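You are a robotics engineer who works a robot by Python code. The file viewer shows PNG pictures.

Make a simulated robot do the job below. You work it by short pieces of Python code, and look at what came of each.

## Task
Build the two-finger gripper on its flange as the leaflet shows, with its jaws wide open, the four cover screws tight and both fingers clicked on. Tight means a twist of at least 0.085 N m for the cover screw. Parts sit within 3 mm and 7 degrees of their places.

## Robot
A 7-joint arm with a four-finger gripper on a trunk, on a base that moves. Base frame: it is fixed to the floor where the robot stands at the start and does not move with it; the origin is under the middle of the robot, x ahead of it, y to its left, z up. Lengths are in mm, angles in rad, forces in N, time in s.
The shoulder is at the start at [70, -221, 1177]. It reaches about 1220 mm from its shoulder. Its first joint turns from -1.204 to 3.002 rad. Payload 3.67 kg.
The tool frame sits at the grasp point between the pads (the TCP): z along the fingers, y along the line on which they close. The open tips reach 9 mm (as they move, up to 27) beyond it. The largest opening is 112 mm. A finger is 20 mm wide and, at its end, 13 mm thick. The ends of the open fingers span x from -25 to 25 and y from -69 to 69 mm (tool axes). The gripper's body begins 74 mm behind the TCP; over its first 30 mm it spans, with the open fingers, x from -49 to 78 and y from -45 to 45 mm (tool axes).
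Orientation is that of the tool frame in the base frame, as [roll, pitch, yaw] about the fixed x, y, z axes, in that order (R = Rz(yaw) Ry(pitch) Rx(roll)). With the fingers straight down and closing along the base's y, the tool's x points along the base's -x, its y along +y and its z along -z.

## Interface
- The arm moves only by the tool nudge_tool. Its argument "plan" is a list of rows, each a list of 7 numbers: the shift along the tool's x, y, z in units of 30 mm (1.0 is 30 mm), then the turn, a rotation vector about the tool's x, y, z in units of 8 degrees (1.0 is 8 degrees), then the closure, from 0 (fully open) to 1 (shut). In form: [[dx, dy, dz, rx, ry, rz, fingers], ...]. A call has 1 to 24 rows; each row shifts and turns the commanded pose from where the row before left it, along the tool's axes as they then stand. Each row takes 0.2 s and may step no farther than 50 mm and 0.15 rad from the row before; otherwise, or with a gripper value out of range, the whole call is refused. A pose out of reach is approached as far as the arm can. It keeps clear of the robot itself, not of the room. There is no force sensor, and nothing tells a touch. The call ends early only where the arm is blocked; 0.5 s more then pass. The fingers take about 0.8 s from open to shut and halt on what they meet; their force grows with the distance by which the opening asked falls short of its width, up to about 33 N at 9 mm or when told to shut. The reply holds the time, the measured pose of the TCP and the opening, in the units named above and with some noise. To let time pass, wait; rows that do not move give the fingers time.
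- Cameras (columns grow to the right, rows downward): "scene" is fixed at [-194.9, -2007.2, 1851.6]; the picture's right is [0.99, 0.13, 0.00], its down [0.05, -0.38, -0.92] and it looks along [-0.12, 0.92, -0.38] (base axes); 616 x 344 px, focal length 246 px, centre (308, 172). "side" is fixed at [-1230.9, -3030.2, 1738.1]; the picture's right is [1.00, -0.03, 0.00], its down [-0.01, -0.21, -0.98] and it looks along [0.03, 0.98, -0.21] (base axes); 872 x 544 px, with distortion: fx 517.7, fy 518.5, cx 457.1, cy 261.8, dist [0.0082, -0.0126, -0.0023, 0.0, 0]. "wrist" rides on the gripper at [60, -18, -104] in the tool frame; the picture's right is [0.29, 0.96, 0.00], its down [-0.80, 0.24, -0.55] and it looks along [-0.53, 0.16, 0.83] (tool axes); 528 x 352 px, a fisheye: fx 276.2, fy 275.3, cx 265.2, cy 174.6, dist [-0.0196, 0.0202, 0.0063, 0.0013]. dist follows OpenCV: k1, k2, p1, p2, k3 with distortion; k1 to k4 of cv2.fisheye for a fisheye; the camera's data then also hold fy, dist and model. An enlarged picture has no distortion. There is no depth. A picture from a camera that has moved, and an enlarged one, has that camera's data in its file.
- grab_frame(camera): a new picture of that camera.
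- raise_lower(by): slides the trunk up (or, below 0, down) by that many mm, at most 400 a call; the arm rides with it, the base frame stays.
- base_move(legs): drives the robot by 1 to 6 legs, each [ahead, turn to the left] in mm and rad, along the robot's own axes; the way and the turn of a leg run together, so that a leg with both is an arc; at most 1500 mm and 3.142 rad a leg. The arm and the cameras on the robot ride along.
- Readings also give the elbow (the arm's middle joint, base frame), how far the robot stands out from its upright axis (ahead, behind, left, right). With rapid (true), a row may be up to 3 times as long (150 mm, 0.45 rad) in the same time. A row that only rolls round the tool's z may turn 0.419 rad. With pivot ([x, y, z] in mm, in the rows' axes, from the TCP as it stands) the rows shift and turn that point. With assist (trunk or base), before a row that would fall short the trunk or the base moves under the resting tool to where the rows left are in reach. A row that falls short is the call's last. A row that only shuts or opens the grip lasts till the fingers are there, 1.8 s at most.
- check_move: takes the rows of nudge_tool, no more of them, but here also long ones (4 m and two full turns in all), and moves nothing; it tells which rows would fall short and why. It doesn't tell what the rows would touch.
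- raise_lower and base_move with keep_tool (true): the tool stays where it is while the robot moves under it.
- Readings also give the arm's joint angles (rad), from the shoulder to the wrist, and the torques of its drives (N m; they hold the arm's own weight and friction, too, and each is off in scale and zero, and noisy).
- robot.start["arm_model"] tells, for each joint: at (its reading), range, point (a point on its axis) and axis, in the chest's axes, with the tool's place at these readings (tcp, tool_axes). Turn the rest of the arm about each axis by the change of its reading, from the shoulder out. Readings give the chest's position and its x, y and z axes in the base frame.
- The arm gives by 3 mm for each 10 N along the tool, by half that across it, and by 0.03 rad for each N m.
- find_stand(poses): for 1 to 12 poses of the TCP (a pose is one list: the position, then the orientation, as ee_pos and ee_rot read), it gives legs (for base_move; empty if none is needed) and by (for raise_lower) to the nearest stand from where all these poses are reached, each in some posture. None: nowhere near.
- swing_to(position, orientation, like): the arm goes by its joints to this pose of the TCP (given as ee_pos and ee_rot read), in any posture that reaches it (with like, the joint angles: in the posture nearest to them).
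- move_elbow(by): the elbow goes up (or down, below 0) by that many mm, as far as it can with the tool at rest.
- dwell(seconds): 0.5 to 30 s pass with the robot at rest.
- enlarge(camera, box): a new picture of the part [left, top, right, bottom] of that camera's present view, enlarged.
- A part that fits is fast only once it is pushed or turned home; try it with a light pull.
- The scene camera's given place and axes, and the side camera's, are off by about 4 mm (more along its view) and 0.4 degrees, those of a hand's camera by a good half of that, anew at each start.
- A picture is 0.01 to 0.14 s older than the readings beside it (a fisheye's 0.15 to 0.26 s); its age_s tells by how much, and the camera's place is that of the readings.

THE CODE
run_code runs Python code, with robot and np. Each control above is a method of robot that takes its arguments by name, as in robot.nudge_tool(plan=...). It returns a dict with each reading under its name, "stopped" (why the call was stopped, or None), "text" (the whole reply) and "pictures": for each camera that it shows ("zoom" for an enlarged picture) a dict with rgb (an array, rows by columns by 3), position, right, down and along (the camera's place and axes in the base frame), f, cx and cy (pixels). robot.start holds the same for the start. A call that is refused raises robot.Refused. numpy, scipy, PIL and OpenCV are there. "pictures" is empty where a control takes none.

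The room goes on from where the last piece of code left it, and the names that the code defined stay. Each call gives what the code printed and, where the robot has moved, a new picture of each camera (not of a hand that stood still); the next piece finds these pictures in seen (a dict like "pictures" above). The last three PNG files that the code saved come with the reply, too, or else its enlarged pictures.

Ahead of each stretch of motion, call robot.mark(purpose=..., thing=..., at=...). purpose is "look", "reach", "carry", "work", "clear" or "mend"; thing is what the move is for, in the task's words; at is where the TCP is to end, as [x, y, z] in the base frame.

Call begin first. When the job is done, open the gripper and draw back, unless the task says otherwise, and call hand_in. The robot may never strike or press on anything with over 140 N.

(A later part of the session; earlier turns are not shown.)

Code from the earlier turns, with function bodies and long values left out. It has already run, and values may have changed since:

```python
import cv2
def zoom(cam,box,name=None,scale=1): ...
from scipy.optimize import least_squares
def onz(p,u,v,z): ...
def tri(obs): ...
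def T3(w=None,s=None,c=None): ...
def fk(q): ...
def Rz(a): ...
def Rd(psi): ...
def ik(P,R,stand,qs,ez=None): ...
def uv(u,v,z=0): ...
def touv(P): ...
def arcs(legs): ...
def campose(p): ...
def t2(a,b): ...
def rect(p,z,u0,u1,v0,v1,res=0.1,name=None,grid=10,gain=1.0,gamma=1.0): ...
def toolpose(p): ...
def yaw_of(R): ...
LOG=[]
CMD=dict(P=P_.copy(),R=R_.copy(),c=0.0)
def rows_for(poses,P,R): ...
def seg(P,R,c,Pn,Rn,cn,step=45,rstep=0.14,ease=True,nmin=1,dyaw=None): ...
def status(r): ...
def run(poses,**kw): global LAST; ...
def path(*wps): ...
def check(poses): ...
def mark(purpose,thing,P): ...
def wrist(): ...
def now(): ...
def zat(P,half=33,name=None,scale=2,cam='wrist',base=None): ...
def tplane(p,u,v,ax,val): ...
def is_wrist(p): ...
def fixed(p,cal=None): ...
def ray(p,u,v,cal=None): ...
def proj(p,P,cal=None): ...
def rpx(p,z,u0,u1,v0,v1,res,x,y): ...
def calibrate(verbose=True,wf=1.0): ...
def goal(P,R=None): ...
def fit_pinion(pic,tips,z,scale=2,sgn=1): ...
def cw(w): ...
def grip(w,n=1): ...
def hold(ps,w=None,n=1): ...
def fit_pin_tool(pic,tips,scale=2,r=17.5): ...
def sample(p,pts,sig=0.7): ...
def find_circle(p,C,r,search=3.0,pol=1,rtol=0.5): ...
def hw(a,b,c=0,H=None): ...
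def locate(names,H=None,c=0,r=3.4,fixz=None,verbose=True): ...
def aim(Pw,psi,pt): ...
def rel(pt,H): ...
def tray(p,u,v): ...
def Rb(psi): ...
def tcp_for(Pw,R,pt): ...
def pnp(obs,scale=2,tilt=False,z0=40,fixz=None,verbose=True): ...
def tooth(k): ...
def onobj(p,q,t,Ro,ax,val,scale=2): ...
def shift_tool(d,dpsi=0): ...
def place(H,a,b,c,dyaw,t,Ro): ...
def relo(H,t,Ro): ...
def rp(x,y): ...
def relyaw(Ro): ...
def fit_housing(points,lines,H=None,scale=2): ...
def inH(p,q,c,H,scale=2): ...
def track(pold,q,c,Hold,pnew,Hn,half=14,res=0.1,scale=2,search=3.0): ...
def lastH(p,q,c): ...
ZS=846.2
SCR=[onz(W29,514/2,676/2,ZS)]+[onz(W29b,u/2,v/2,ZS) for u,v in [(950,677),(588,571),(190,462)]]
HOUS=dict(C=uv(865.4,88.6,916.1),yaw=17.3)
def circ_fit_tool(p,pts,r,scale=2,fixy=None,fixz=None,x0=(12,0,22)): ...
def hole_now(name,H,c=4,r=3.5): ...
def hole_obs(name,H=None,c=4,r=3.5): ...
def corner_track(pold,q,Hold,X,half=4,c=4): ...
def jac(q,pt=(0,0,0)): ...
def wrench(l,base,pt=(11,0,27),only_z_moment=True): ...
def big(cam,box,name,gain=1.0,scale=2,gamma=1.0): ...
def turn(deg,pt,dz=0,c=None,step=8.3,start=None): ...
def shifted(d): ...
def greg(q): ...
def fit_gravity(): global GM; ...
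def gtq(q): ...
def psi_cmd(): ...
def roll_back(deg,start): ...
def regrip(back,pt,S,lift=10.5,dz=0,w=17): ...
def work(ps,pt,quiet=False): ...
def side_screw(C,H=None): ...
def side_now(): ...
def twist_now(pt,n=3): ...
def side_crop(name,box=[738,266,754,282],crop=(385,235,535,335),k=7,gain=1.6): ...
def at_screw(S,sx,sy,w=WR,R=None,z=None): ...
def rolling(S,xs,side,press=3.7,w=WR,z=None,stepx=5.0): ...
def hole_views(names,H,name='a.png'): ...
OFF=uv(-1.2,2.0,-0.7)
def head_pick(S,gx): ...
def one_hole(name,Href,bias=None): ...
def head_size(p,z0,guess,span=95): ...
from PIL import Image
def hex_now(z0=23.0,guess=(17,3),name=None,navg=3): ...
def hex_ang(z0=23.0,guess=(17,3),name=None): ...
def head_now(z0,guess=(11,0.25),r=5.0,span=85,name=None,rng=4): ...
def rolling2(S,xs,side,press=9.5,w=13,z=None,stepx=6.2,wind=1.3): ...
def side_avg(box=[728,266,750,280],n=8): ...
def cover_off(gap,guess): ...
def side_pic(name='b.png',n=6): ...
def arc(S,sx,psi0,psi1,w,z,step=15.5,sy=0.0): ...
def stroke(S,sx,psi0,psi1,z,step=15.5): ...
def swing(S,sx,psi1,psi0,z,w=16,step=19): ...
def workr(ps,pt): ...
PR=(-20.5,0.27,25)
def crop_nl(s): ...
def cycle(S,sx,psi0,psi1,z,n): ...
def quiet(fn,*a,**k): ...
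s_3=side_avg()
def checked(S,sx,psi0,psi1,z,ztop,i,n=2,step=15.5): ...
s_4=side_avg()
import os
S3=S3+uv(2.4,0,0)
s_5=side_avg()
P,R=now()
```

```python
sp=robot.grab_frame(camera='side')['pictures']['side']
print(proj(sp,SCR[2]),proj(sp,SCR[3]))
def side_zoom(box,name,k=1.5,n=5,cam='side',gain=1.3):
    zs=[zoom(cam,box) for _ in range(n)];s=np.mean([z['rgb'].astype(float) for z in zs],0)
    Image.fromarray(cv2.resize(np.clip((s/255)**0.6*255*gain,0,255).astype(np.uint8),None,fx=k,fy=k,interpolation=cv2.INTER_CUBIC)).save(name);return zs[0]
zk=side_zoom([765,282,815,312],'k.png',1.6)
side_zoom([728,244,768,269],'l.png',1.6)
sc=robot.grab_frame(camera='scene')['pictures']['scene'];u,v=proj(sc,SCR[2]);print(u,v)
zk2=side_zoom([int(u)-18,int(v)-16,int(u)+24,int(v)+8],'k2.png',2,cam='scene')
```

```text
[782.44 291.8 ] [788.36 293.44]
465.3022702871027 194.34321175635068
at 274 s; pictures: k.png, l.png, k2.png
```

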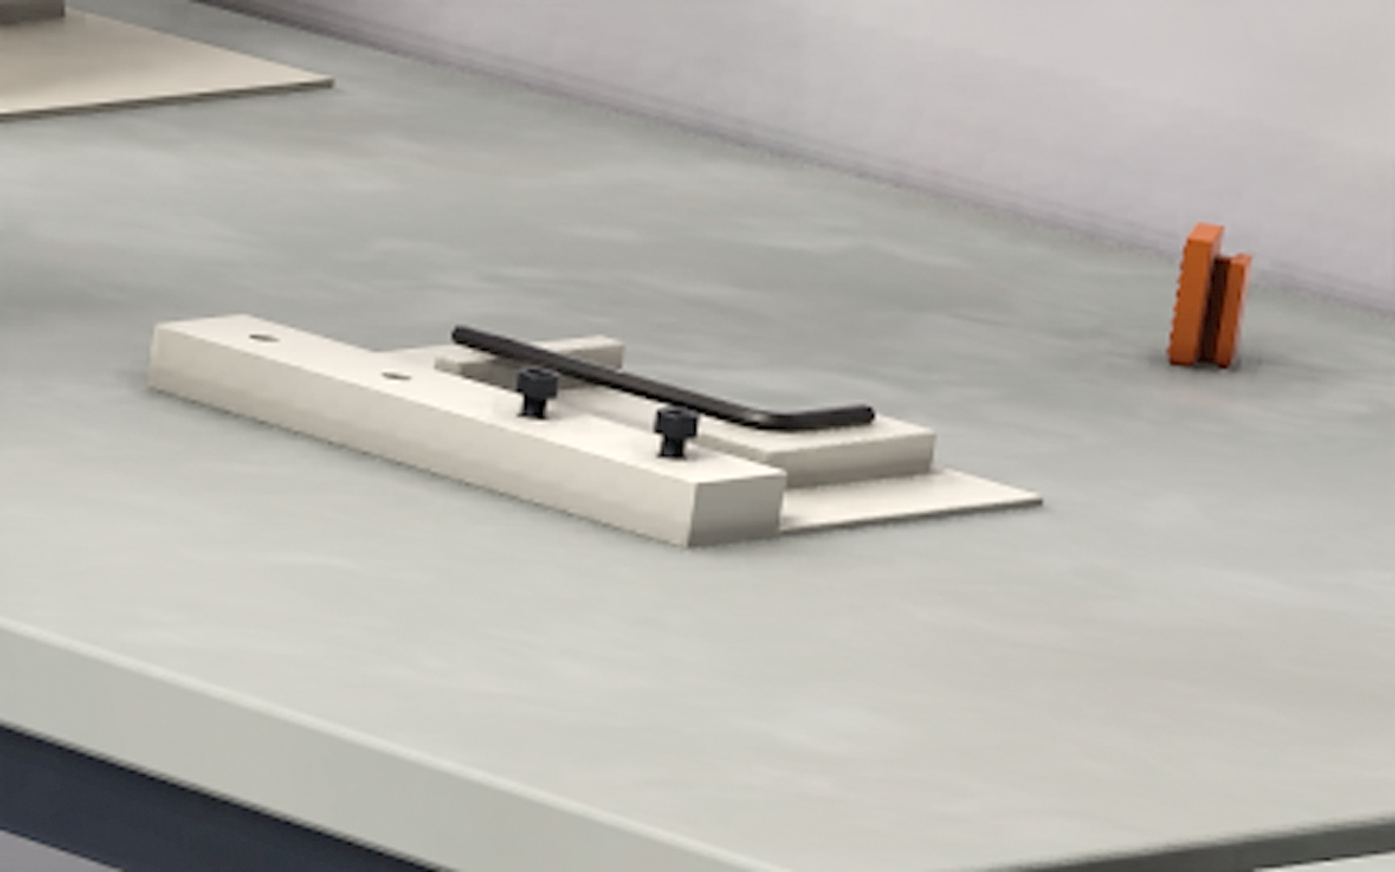

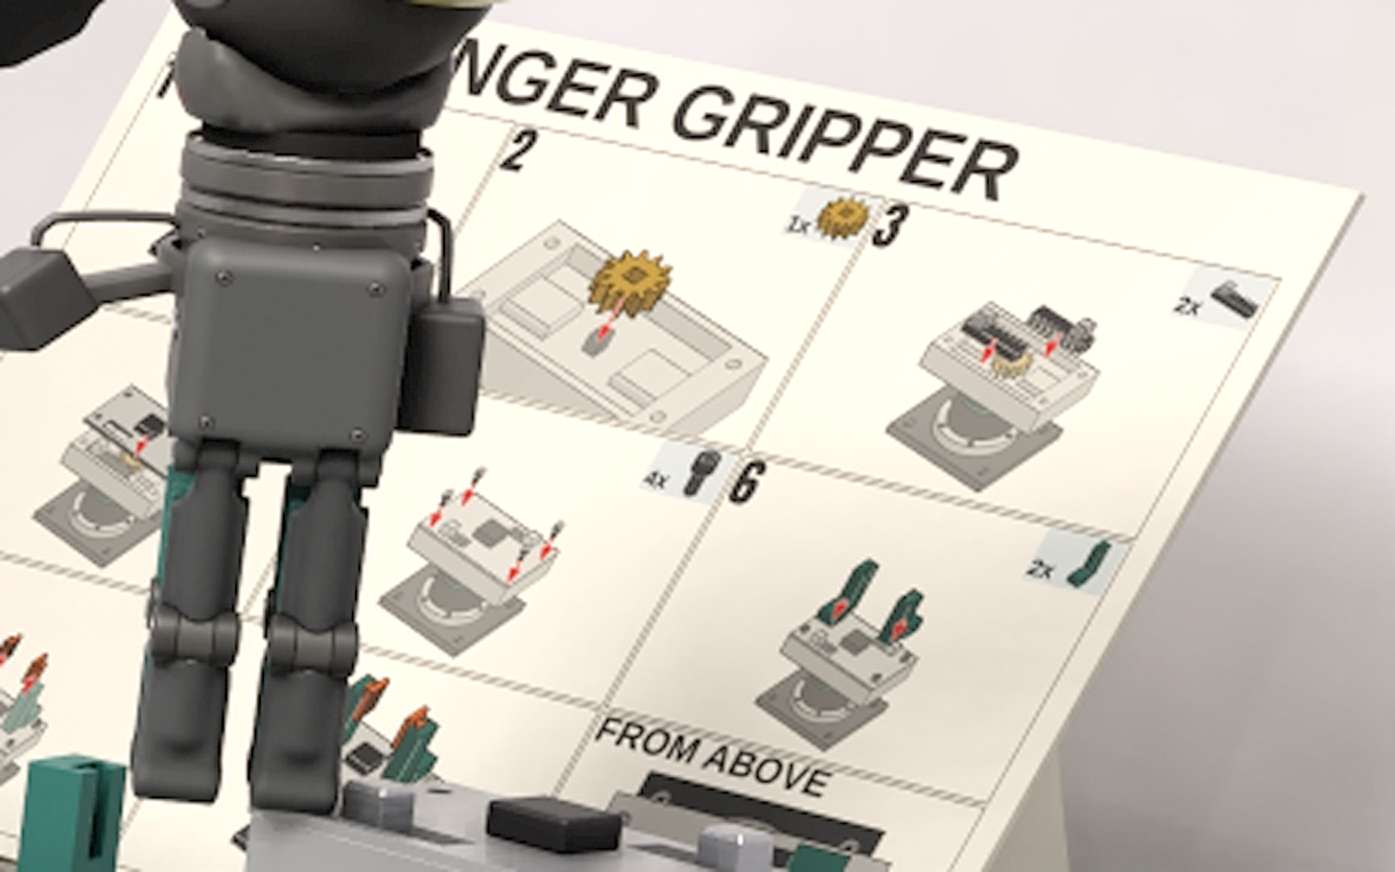

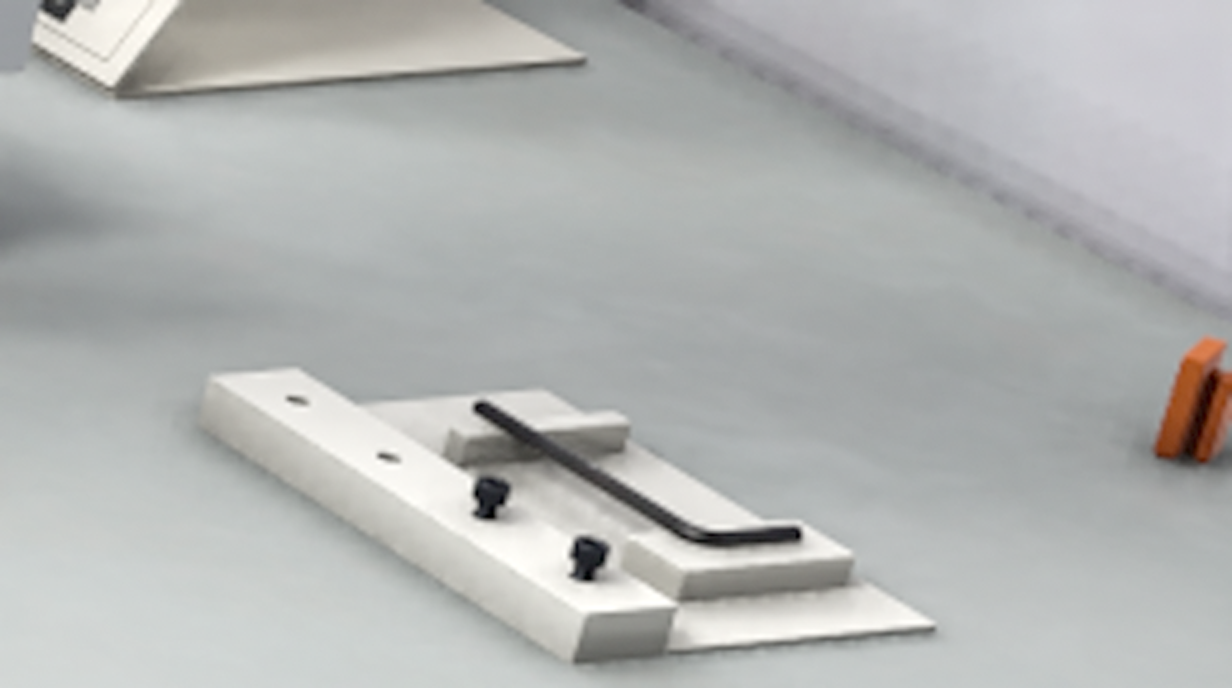

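```python
S3=S3+CMD['R']@np.array([-1.0,0,0])
ps=[at_screw(S3,-20.5,0,17,R=Rb(-45),z=949.4)]+stroke(S3,-20.5,-45,-90,949.4,step=8)
quiet(work,ps,PR);twist_now(PR,3)
mark('look','second cover screw, grip of the pads',at_screw(S3,-8.5,0,0,z=949.4)[0])
for xs in ((-18,-15.5,-13),(-10.5,-8.5)):
    ps=[at_screw(S3,x,0,0,z=949.4) for x in xs]
    quiet(work,hold(ps),PR);twist_now(PR,1)
s_6=side_pic()
```

```text
t 276.4 cam-tcp [842.16 168.57 949.71] yaw -72.27 err [-5.32  1.58  0.31] rot err(deg) [ 0.03  0.2  -0.27] ee-cam [-0.55  1.38 -0.61] w 10.2 stopped None
   force [ 3.64  2.01 -1.57] twist 0.026
force [ 3.82  1.69 -1.2 ] twist [ 0.04 -0.04  0.04]
t 279.1 cam-tcp [842.35 166.45 949.59] yaw -72.43 err [-5.13  6.96  0.19] rot err(deg) [ 0.87  0.06 -0.43] ee-cam [-1.29  0.2   1.21] w 10.2 stopped None
   force [  3.33 -14.43  -1.45] twist -0.052
force [  3.69 -14.39  -1.33] twist [0.01]
t 280.5 cam-tcp [842.   163.41 950.43] yaw -72.46 err [-5.48  8.42  1.03] rot err(deg) [ 0.82  0.05 -0.46] ee-cam [ 1.01  0.5  -0.23] w 10.2 stopped None
   force [  3.42 -15.45  -2.67] twist -0.032
force [  3.81 -14.91  -3.38] twist [0.01]
at 281 s; pictures: scene, wrist, side, b.png
```

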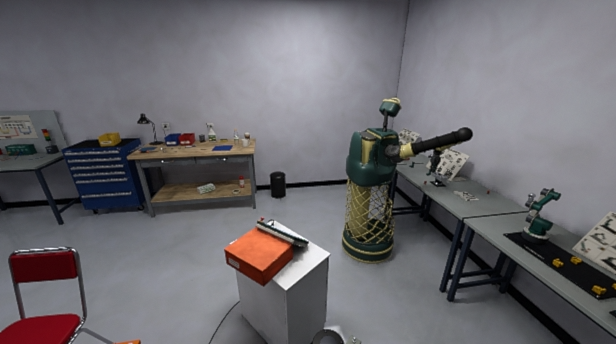

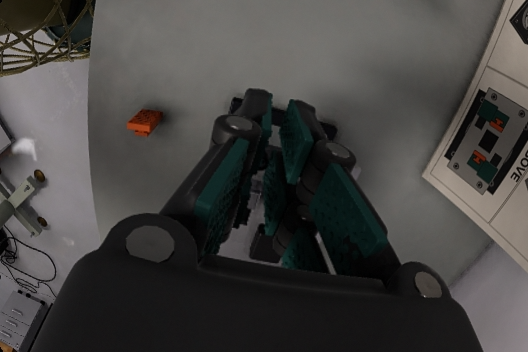

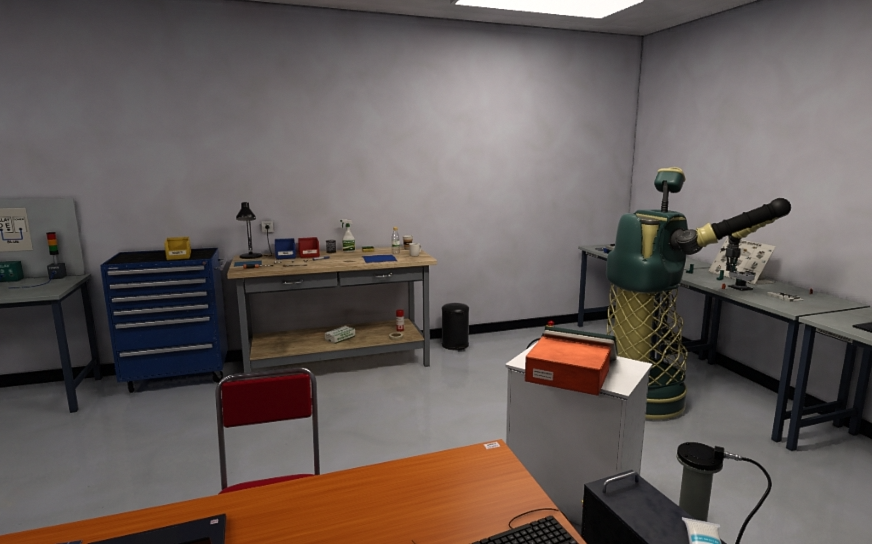

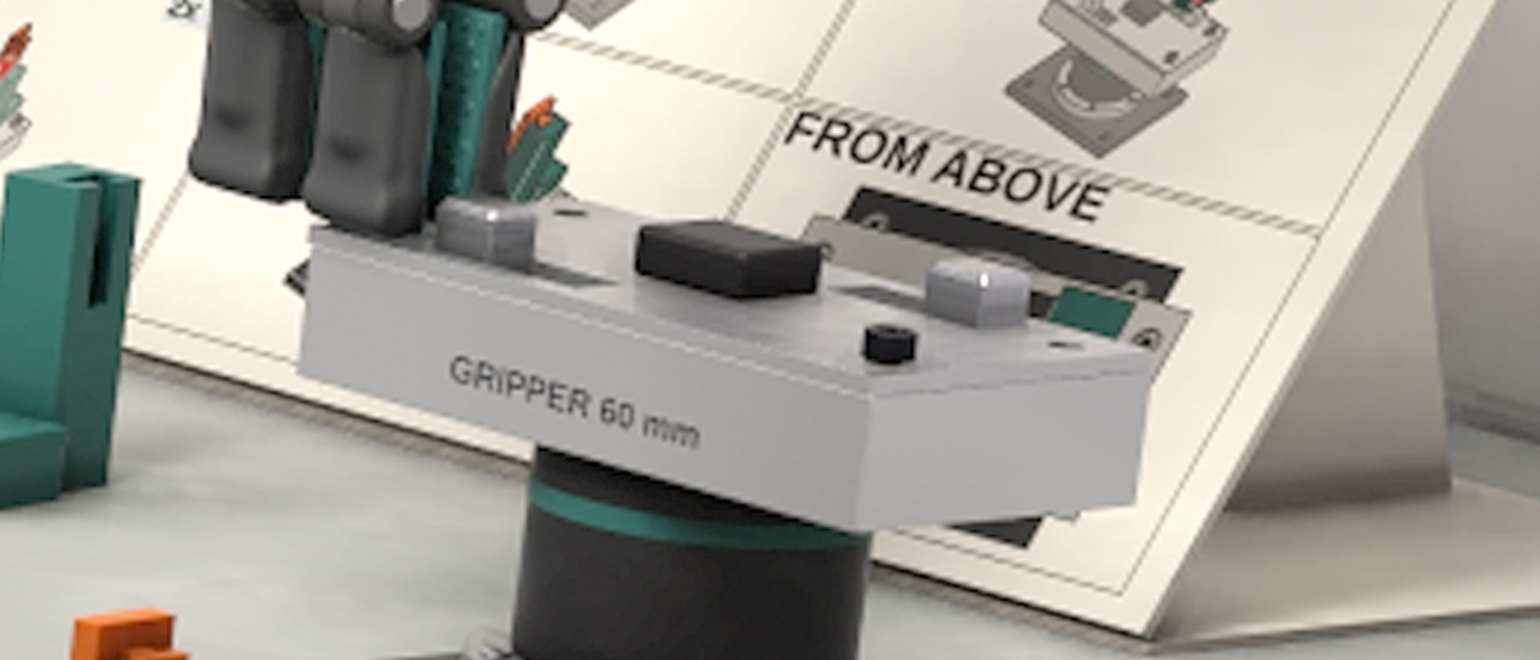

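```python
mark('clear','second cover screw',CMD['P']+uv(0,5,14))
ps=[at_screw(S3,-14.5,0,0,z=949.6),at_screw(S3,-14.5,0,18,z=949.8),at_screw(S3,-14.5,0,18,z=956),at_screw(S3,-14.5,0,20,z=968)]
quiet(run,ps)
P,R=now();err=P-CMD['P'];print('err',touv(err),'OFF',touv(OFF))
d=np.mean([l['P']-l['cP'] for l in LOG[-1:]]+[uv(-5.8,2.6,0)]*2,0)-OFF;d[2]=0;print('rebase',touv(d));CMD['P']=CMD['P']+d
Rp=Rb(-25);GX=11.5
Pg=np.array(SCR[2])-Rp@np.array([GX,0.27,0])-OFF;Pg[2]=868.6;Ph=Pg+[0,0,19]
mark('reach','third cover screw',Pg)
ps=path(dict(P=uv(850,110,985),R=Rb(-75),c=cw(20),ease=False),dict(P=uv(872,-40,975),R=Rb(-45),ease=False),dict(P=Ph+uv(0,25,25),R=Rp,ease=False),dict(P=Ph,step=20,ease=False))
print(len(ps));check(ps)
run(hold(ps,n=2))
q,e=head_pick(SCR[2],GX)
pw=wrist();Image.fromarray(np.clip((pw['rgb']/255.)**0.7*300,0,255).astype(np.uint8)).resize((1056,704),Image.BICUBIC).save('w.png')
```

```text
t 282.6 cam-tcp [841.68 162.92 968.17] yaw -71.96 err [-5.8   1.93  0.17] rot err(deg) [0.17 0.15 0.04] ee-cam [-0.52 -0.19 -0.47] w 20.0 stopped None
err [-5.8   1.93  0.17] OFF [-1.2  2.  -0.7]
rebase [-4.6   0.38  0.  ]
12
every row is in reach
NOTE ["joints allow a turn about the tool's z of: [5.061, -0.873]"]
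t 286.0 cam-tcp [ 911.39 -208.9   886.29] yaw -7.35 err [-1.69  2.   -1.31] rot err(deg) [-0.12  0.02 -0.35] ee-cam [ 1.02 -0.29  0.91] w 20.0 stopped None
   q [ 2.21  1.25  0.67  1.95  1.65  1.24 -2.08] tq [ 26.85 -20.66  17.89  -1.2   -0.09  -0.03   0.13] elbow [ 521.76 -445.22 1261.6 ]
head (tool) [11.56  2.96 40.49] fit 0.064
at 286 s; pictures: scene, wrist, side, w.png
```

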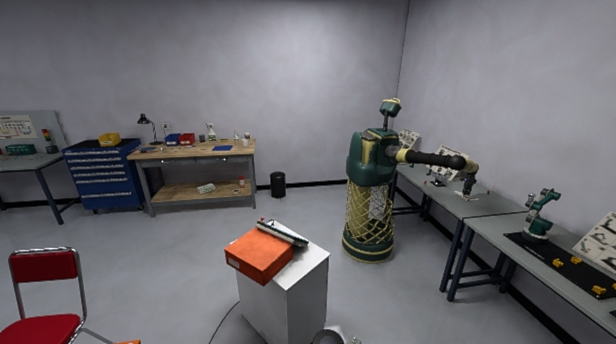

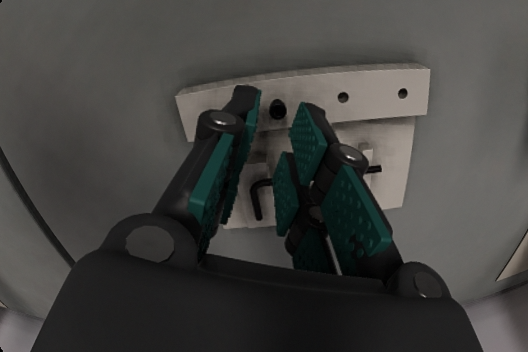

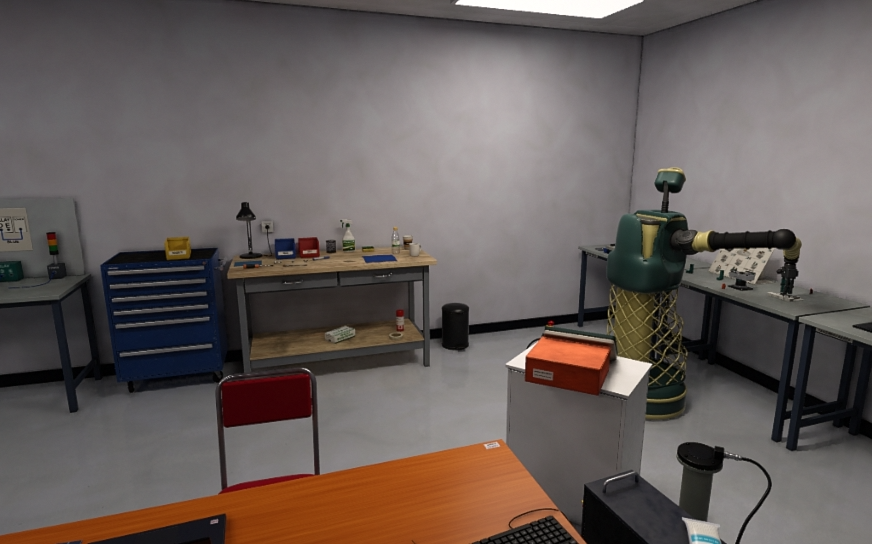

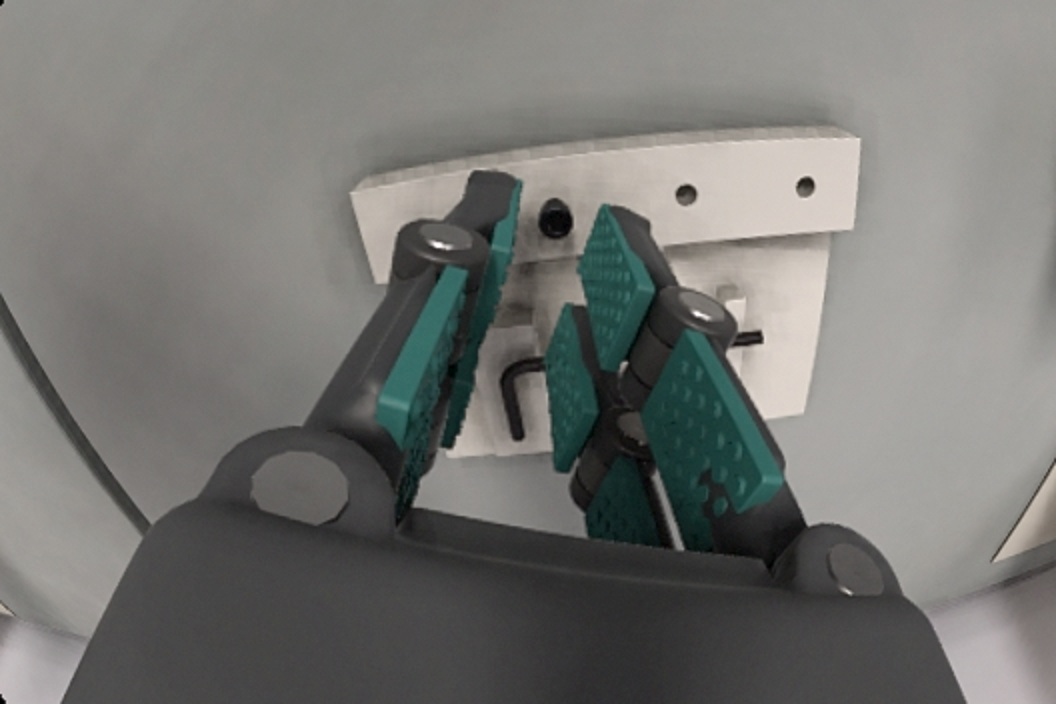

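```python
KP1=big('wrist',[228,155,296,235],'k1.png',gain=1.6,gamma=0.6)
KP2=big('wrist',[340,135,400,195],'k2.png',gain=1.6,gamma=0.6)
KW=wrist()
print(KP1['rgb'].shape,KP2['rgb'].shape)
```

```text
(528, 528, 3) (528, 528, 3)
at 286 s; pictures: k1.png, k2.png
```

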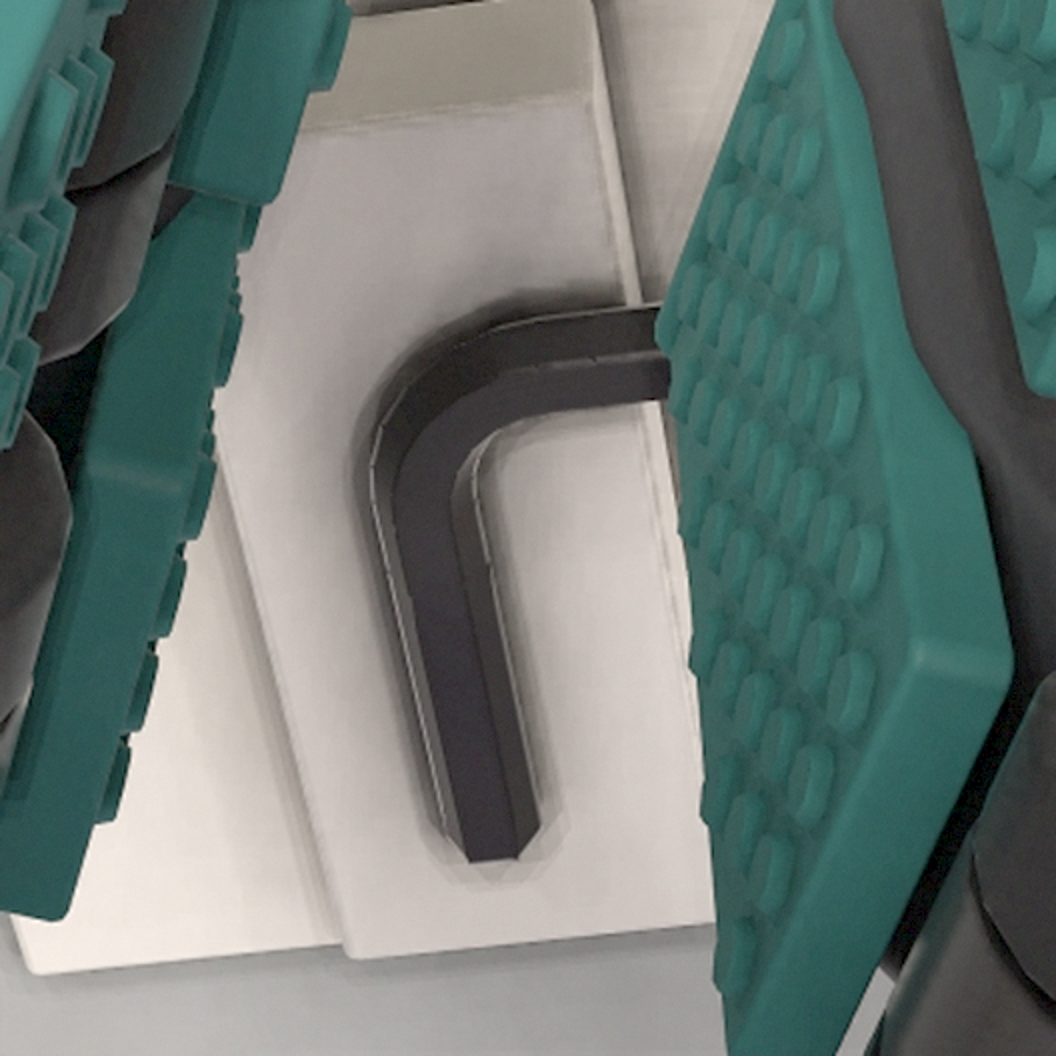

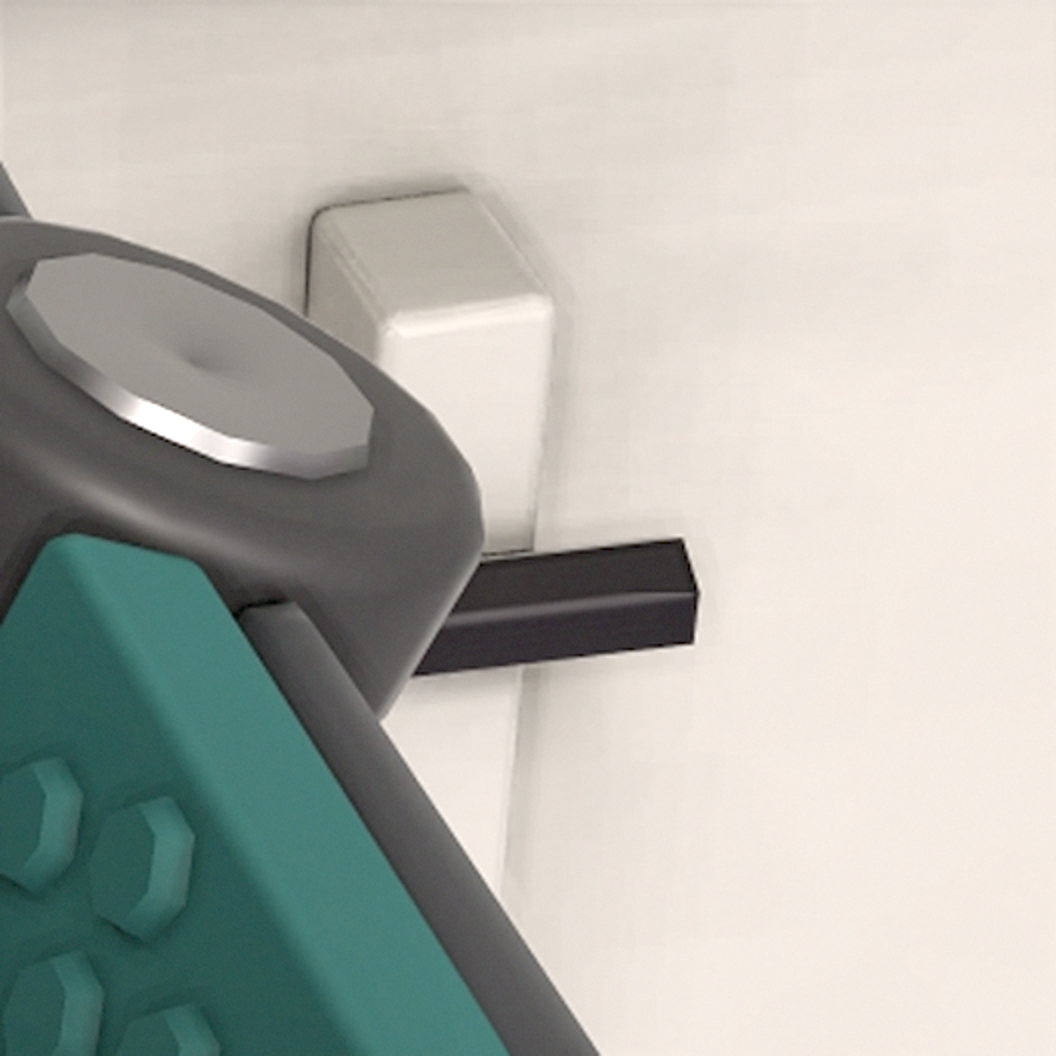

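```python
o=lambda p,x,y,z: touv(onz(p,x/2,y/2,z))
for zt in (828,829.3,831):
    print(zt,'small block foot',o(KP2,468,190,819.3)[:2],'top',o(KP2,550,298,zt)[:2])
zt=829.3
for nm,p,x,y,z in (('short tip top',KP1,493,860,zt+5),('short mid top',KP1,425,550,zt+5),('long top near bend',KP1,640,380,zt+5),('long end top',KP2,696,618,zt+5),('big block corner near',KP1,590,98,zt),('big block far left',KP1,352,955,zt),('big block edge',KP1,690,700,zt),('small top L',KP2,388,320,zt),('small top R',KP2,550,298,zt)):
    print(nm,o(p,x,y,z))
P,R=now();print('screw',touv(P+R@q))
d=CMD['R']@np.array([q[0]-GX,q[1]-0.27,0])
Pg=CMD['P']+d;Pg[2]=868.6+0.5
ps=path(dict(P=CMD['P']+d+[0,0,-6],ease=False),dict(P=Pg,step=8,ease=False))
ps=hold(hold(ps),0)
run(ps)
P,R=now();q,e=head_now(P[2]-ZS+0.4,(GX,0.3))
mark('carry','third cover screw',hw(24,61,36,HOUS))
run(hold(path(dict(P=CMD['P']+[0,0,24],step=10,ease=False))))
q2,e=head_now(22.3,(q[0],0.3))
zat(CMD['P']+CMD['R']@np.array([GX,0,28]),33,'h.png')
```

```text
828 small block foot [ 943.95 -139.83] top [ 945.38 -138.82]
829.3 small block foot [ 943.95 -139.83] top [ 944.6  -139.31]
831 small block foot [ 943.95 -139.83] top [ 943.58 -139.95]
short tip top [ 991.91 -227.69  834.3 ]
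short mid top [ 968.31 -227.45  834.3 ]
long top near bend [ 958.73 -213.9   834.3 ]
long end top [ 960.1  -133.27  834.3 ]
big block corner near [ 943.78 -214.23  829.3 ]
big block far left [1003.01 -238.64  829.3 ]
big block edge [ 985.77 -214.87  829.3 ]
small top L [ 944.57 -146.64  829.3 ]
small top R [ 944.6  -139.31  829.3 ]
screw [ 902.19 -201.36  845.79]
NOTE ["joints allow a turn about the tool's z of: [5.061, -0.873]"]
t 287.4 cam-tcp [ 914.19 -205.1   868.27] yaw -7.39 err [ 0.03  3.34 -0.83] rot err(deg) [-0.21  0.06 -0.39] ee-cam [-0.35 -0.35 -0.17] w 10.0 stopped None
   q [ 2.18  1.23  0.66  1.94  1.64  1.2  -2.07] tq [ 28.11 -19.78  17.63  -0.92  -0.13   0.03   0.14] elbow [ 531.76 -441.95 1263.4 ]
head (tool) [11.3   3.14 22.46] fit 0.202
NOTE ["joints allow a turn about the tool's z of: [5.061, -0.873]"]
t 288.5 cam-tcp [ 912.93 -206.12  891.52] yaw -7.27 err [-1.23  2.33 -1.58] rot err(deg) [-0.05 -0.01 -0.27] ee-cam [-0.39  0.56  0.08] w 10.0 stopped None
   q [ 2.22  1.24  0.67  1.94  1.66  1.24 -2.07] tq [ 27.63 -20.55  17.71  -1.38  -0.07   0.06   0.13] elbow [ 525.03 -442.92 1265.9 ]
head (tool) [11.06  3.65 22.3 ] fit 0.184
at 289 s; pictures: scene, wrist, side, h.png
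```

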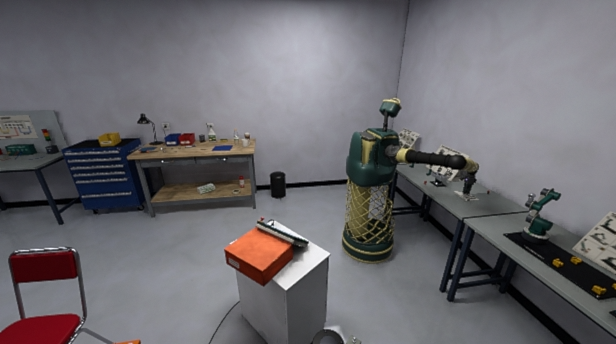

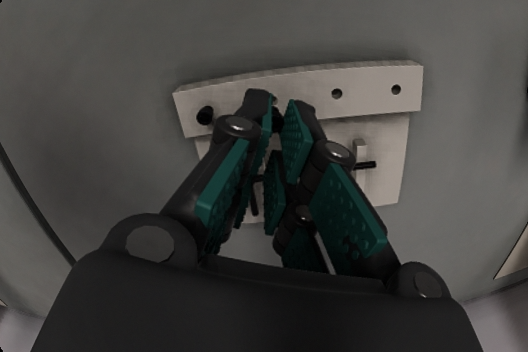

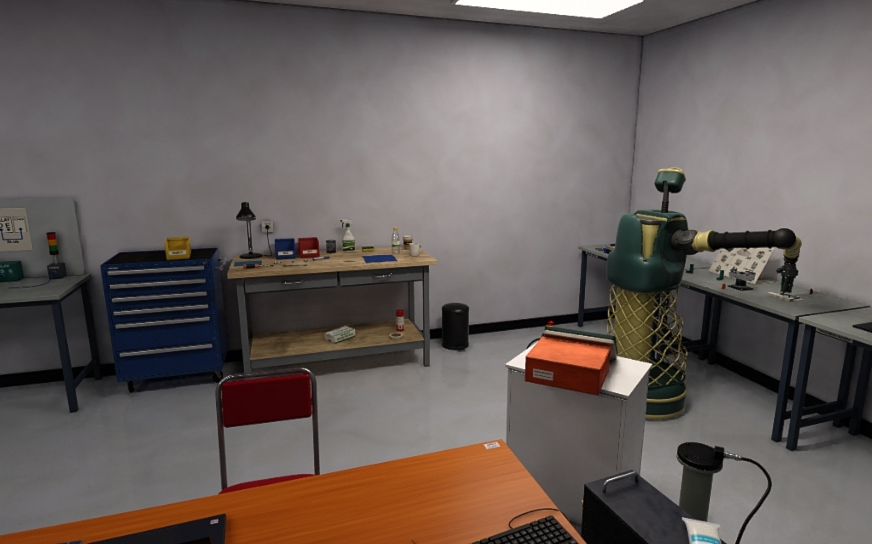

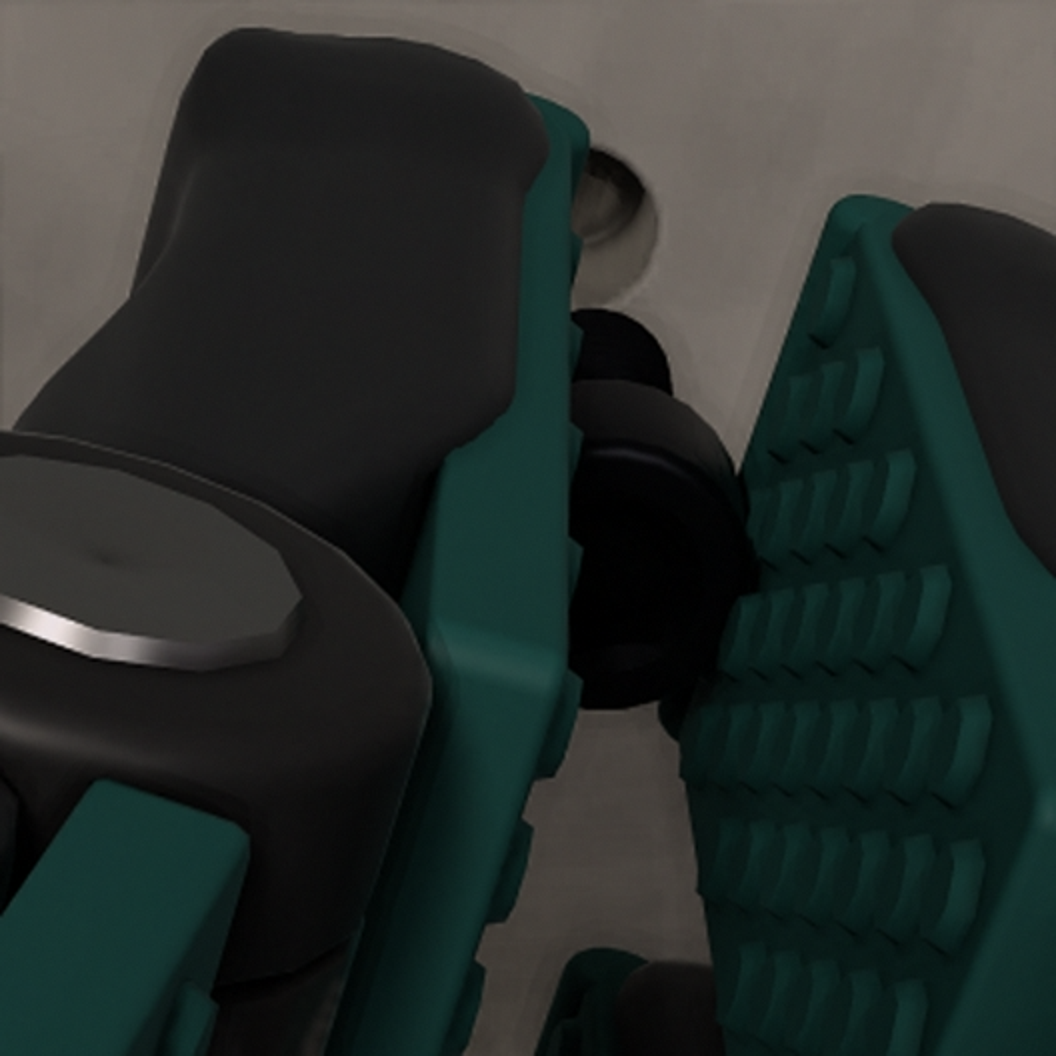

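```python
p=zat(CMD['P']+CMD['R']@np.array([GX,0,28]),33)
Image.fromarray(np.clip((p['rgb']/255.)**0.5*400,0,255).astype(np.uint8)).resize((1056,1056),Image.BICUBIC).save('h.png')
```

```text
at 289 s; pictures: h.png
```

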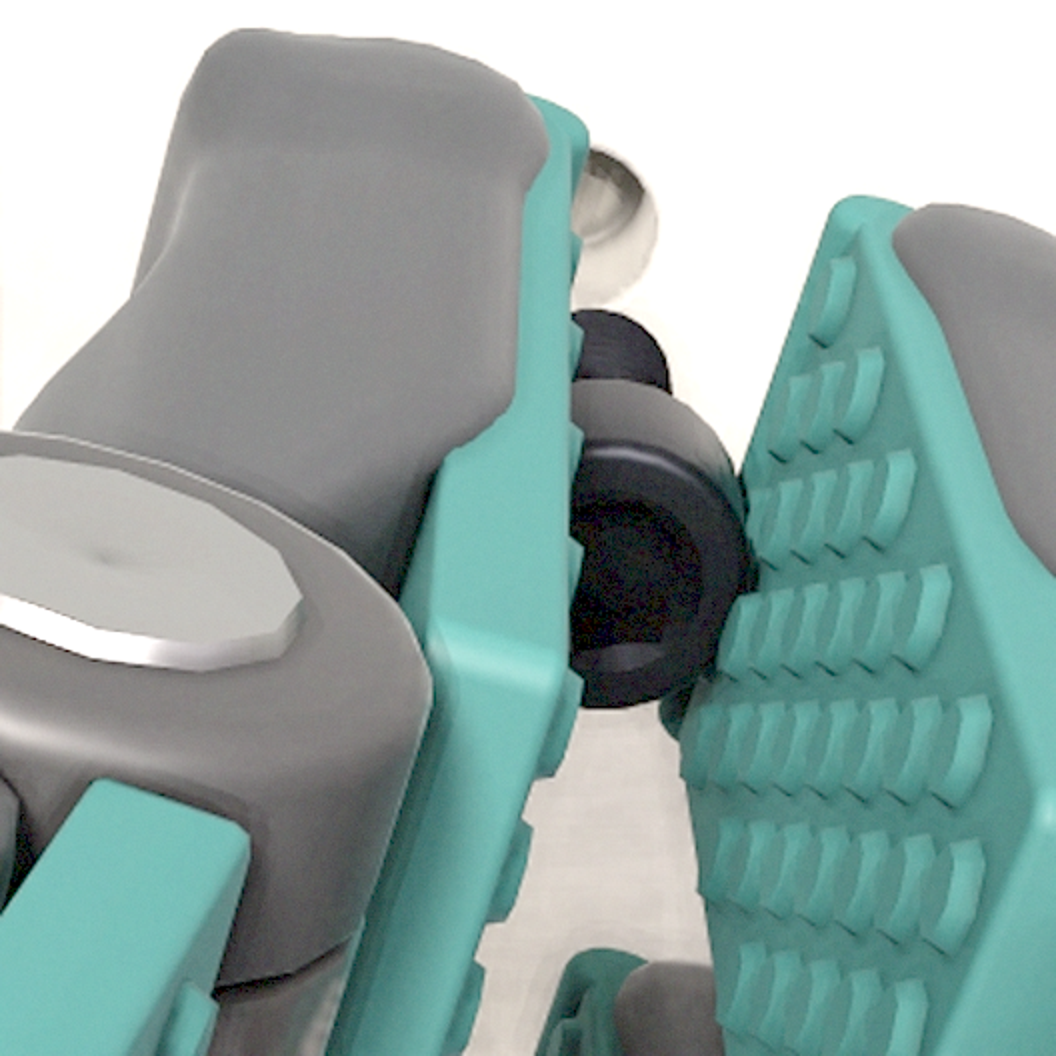

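```python
print(circ_fit_tool(p,[(583,706),(620,708),(660,700),(585,440),(630,438),(690,461),(735,510)],5,fixz=22.5))
print(circ_fit_tool(p,[(580,381),(620,379),(670,396),(710,430),(735,475)],5,fixz=28.1))
tp=circ_fit_tool(p,[(578,312),(600,309),(635,321),(660,349),(670,385)],3,fixz=39.7);print(tp)
TIP=np.array([tp[0][0],tp[0][1],40.1])
Rn=Rb(25)
Pt=tcp_for(hw(24,61,4+12,HOUS),Rn,TIP)-OFF
ps=path(dict(P=uv(900,-170,950),R=Rb(-22),ease=False),dict(P=uv(895,-60,992),R=Rb(-8),ease=False),dict(P=Pt+uv(0,-25,14),R=Rb(20),ease=False),dict(P=Pt,R=Rn,step=15,ease=False))
print(len(ps));check(ps)
run(hold(ps,n=2))
hole_views(['fl','fr'],HOUS) if False else None
Image.new('RGB',(8,8)).save('x.png')
```

```text
(array([10.72,  0.49, 22.5 ]), array([-0.08, -0.02,  0.05, -0.04,  0.01, -0.02, -0.03,  0.  ]))
(array([10.66,  0.43, 28.1 ]), array([-0.02,  0.04, -0.  , -0.03,  0.02, -0.  ]))
(array([11.07,  0.38, 39.7 ]), array([-0.04,  0.04,  0.02, -0.03,  0.  ,  0.  ]))
12
every row is in reach
NOTE ["joints allow a turn about the tool's z of: [6.109, -0.698]"]
t 291.7 cam-tcp [902.68 155.54 972.31] yaw 42.88 err [ 1.15  3.9  -0.59] rot err(deg) [ 0.15 -0.   -0.12] ee-cam [-2.8  -1.69  1.69] w 10.0 stopped None
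   q [ 2.11  0.68  0.96  2.08  1.83  1.16 -2.33] tq [38.59 -6.55 15.85 -3.96 -0.07  0.1   0.14] elbow [ 723.92 -256.98 1379.9 ]
at 292 s; pictures: scene, wrist, side, x.png
```

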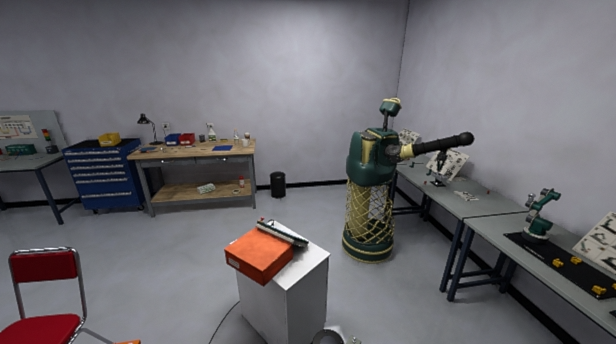

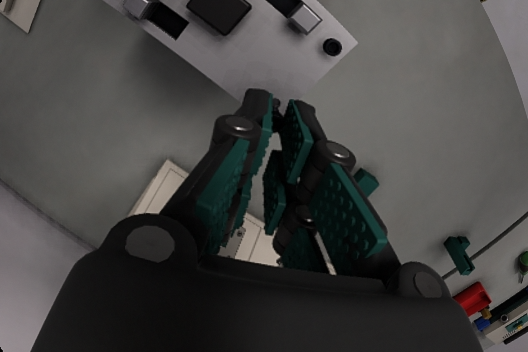

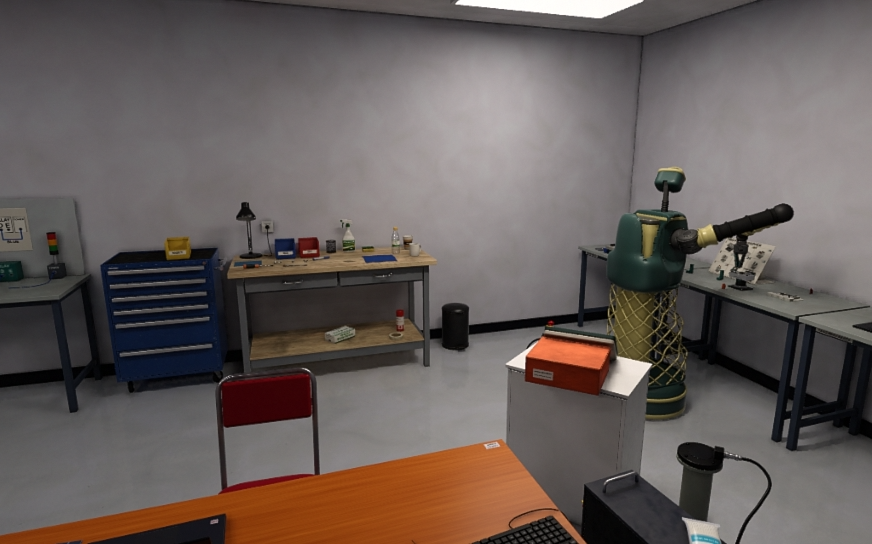

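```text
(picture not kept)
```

```python
pw=wrist();P,R=now()
def show(p,name,gain=1.3,gamma=0.6,size=1056): Image.fromarray(np.clip((p['rgb']/255.)**gamma*255*gain,0,255).astype(np.uint8)).resize((size,size),Image.BICUBIC).save(name)
pf=zat(hw(24,61,4,HOUS),30,base=pw);show(pf,'h.png')
Sn=hw(-24,61,9.5,HOUS);qn,e=head_now(P[2]-925.6,(R.T@(Sn-P))[:2]);Sn=P+R@qn;print('nl head',touv(Sn))
print('thread fl from nl',touv(Sn+Rz(17.3)@np.array([48,0,0])))
pn=zat(hw(-24,61,4,HOUS),30,base=pw);u=touv(Sn)
rect(pn,920.1,u[0]-14,u[0]+12,u[1]-12,u[1]+13,res=0.03,name='n.png',grid=2,gain=1.3,gamma=0.6);
```

```text
head (tool) [54.96 21.3  46.71] fit 0.064
nl head [843.86 151.86 925.59]
thread fl from nl [891.86 151.27 925.59]
at 292 s; pictures: h.png, n.png
```

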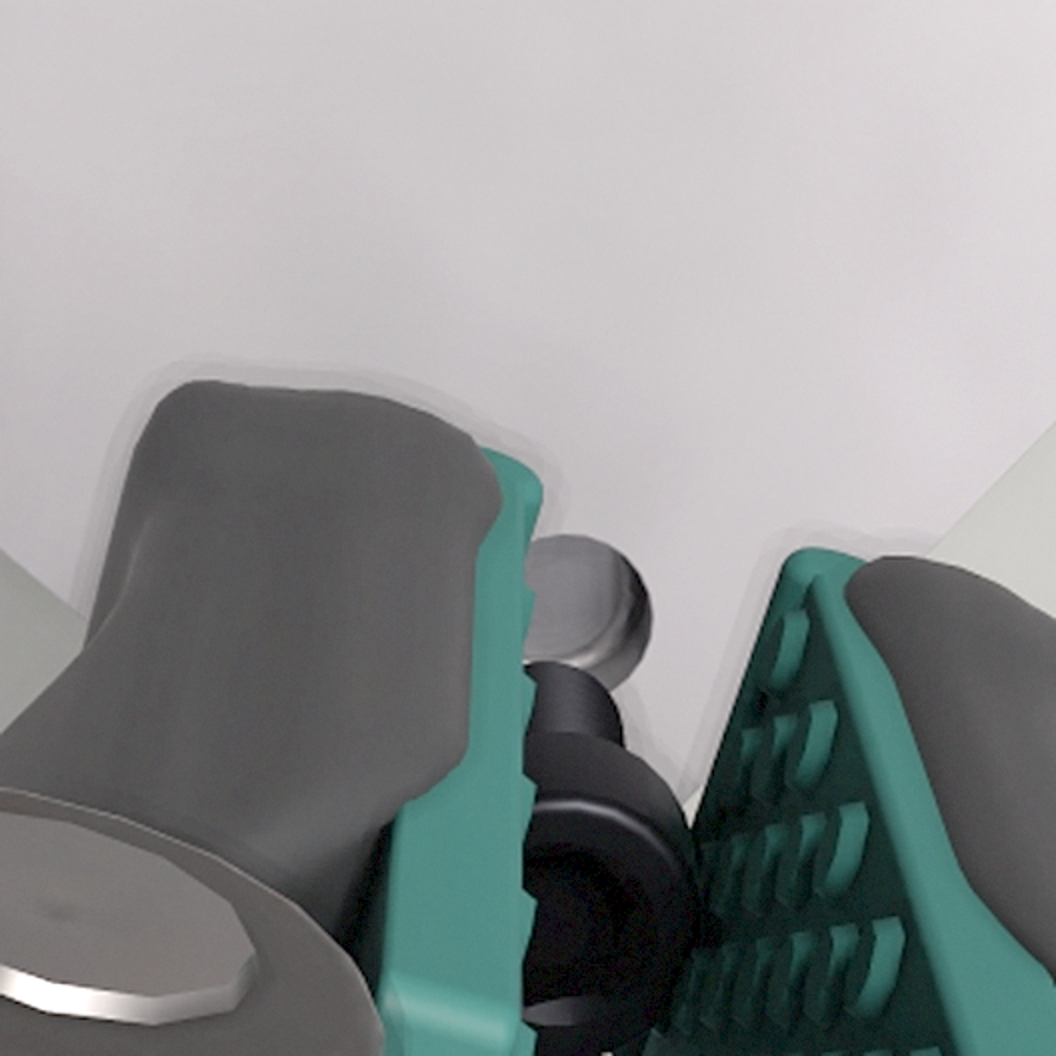

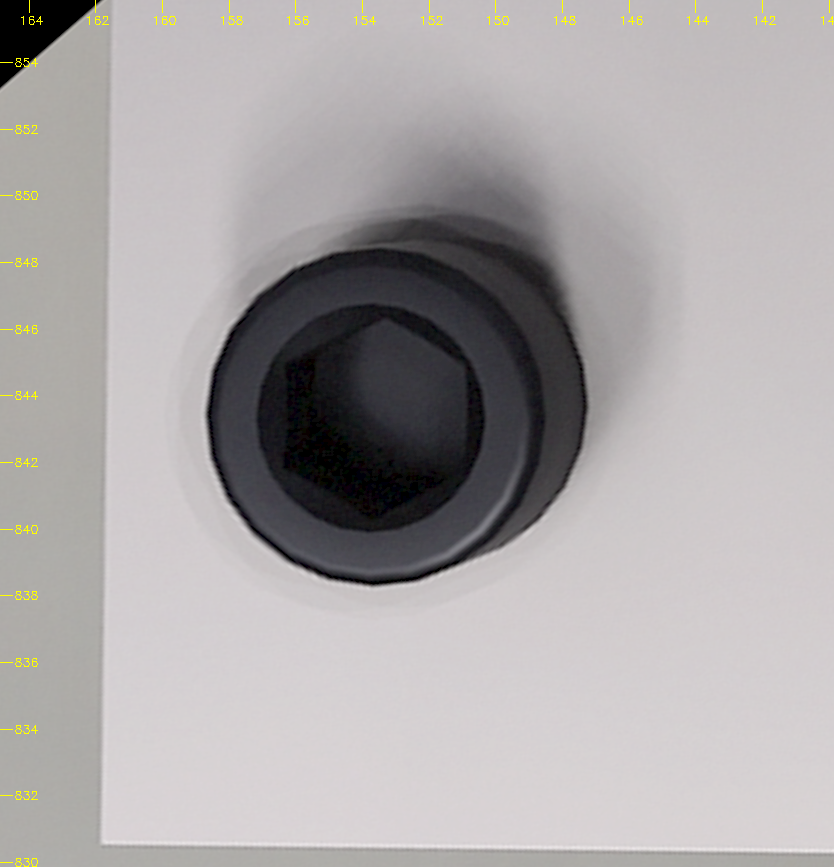

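```python
def circ_world(p,pts,z,r=None,scale=2):
    Q=np.array([onz(p,u/scale,v/scale,z) for u,v in pts])
    f=(lambda x:np.linalg.norm(Q[:,:2]-x[:2],axis=1)-x[2]) if r is None else (lambda x:np.linalg.norm(Q[:,:2]-x[:2],axis=1)-r)
    s=least_squares(f,[*Q[:,:2].mean(0),3]);C=np.array([s.x[0],s.x[1],z]);print(touv(C),'r',s.x[2] if r is None else r,'res',np.abs(s.fun).max().round(2));return C
pts=[(530,543),(570,534),(610,547),(640,575),(652,612),(643,655),(615,688)]
circ_world(pf,pts,920.1);Cf=circ_world(pf,pts,920.1,3.5)
Tf=uv(891.75,151.5,920.1)
Cm=0.6*Cf+0.4*Tf;DT=Cm-Cf;print(touv(DT))
w=aim(Cm+[0,0,2.0],yaw_of(R),TIP)
run(hold(path(dict(P=w['P']+[0,0,4],ease=False),dict(P=w['P'],ease=False)),n=2))
pw=wrist();P,R=now();pf=zat(P+R@TIP,22,base=pw);show(pf,'h.png');print('tip',touv(P+R@TIP))
```

```text
[891.4  152.04 920.1 ] r 3.5172845500395113 res 0.03
[891.38 152.05 920.1 ] r 3.5 res 0.04
[ 0.15 -0.22 -0.  ]
NOTE ["joints allow a turn about the tool's z of: [6.109, -0.698]"]
t 292.6 cam-tcp [899.88 154.1  963.71] yaw 42.80 err [-0.71  1.95  0.9 ] rot err(deg) [ 0.05  0.03 -0.2 ] ee-cam [-0.32  0.7  -1.91] w 10.0 stopped None
   q [ 2.09  0.68  0.95  2.08  1.81  1.15 -2.32] tq [38.96 -6.02 16.01 -3.29 -0.19 -0.05  0.1 ] elbow [ 724.4  -253.88 1370.8 ]
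tip [889.65 149.83 923.61]
at 293 s; pictures: scene, wrist, side, h.png
```

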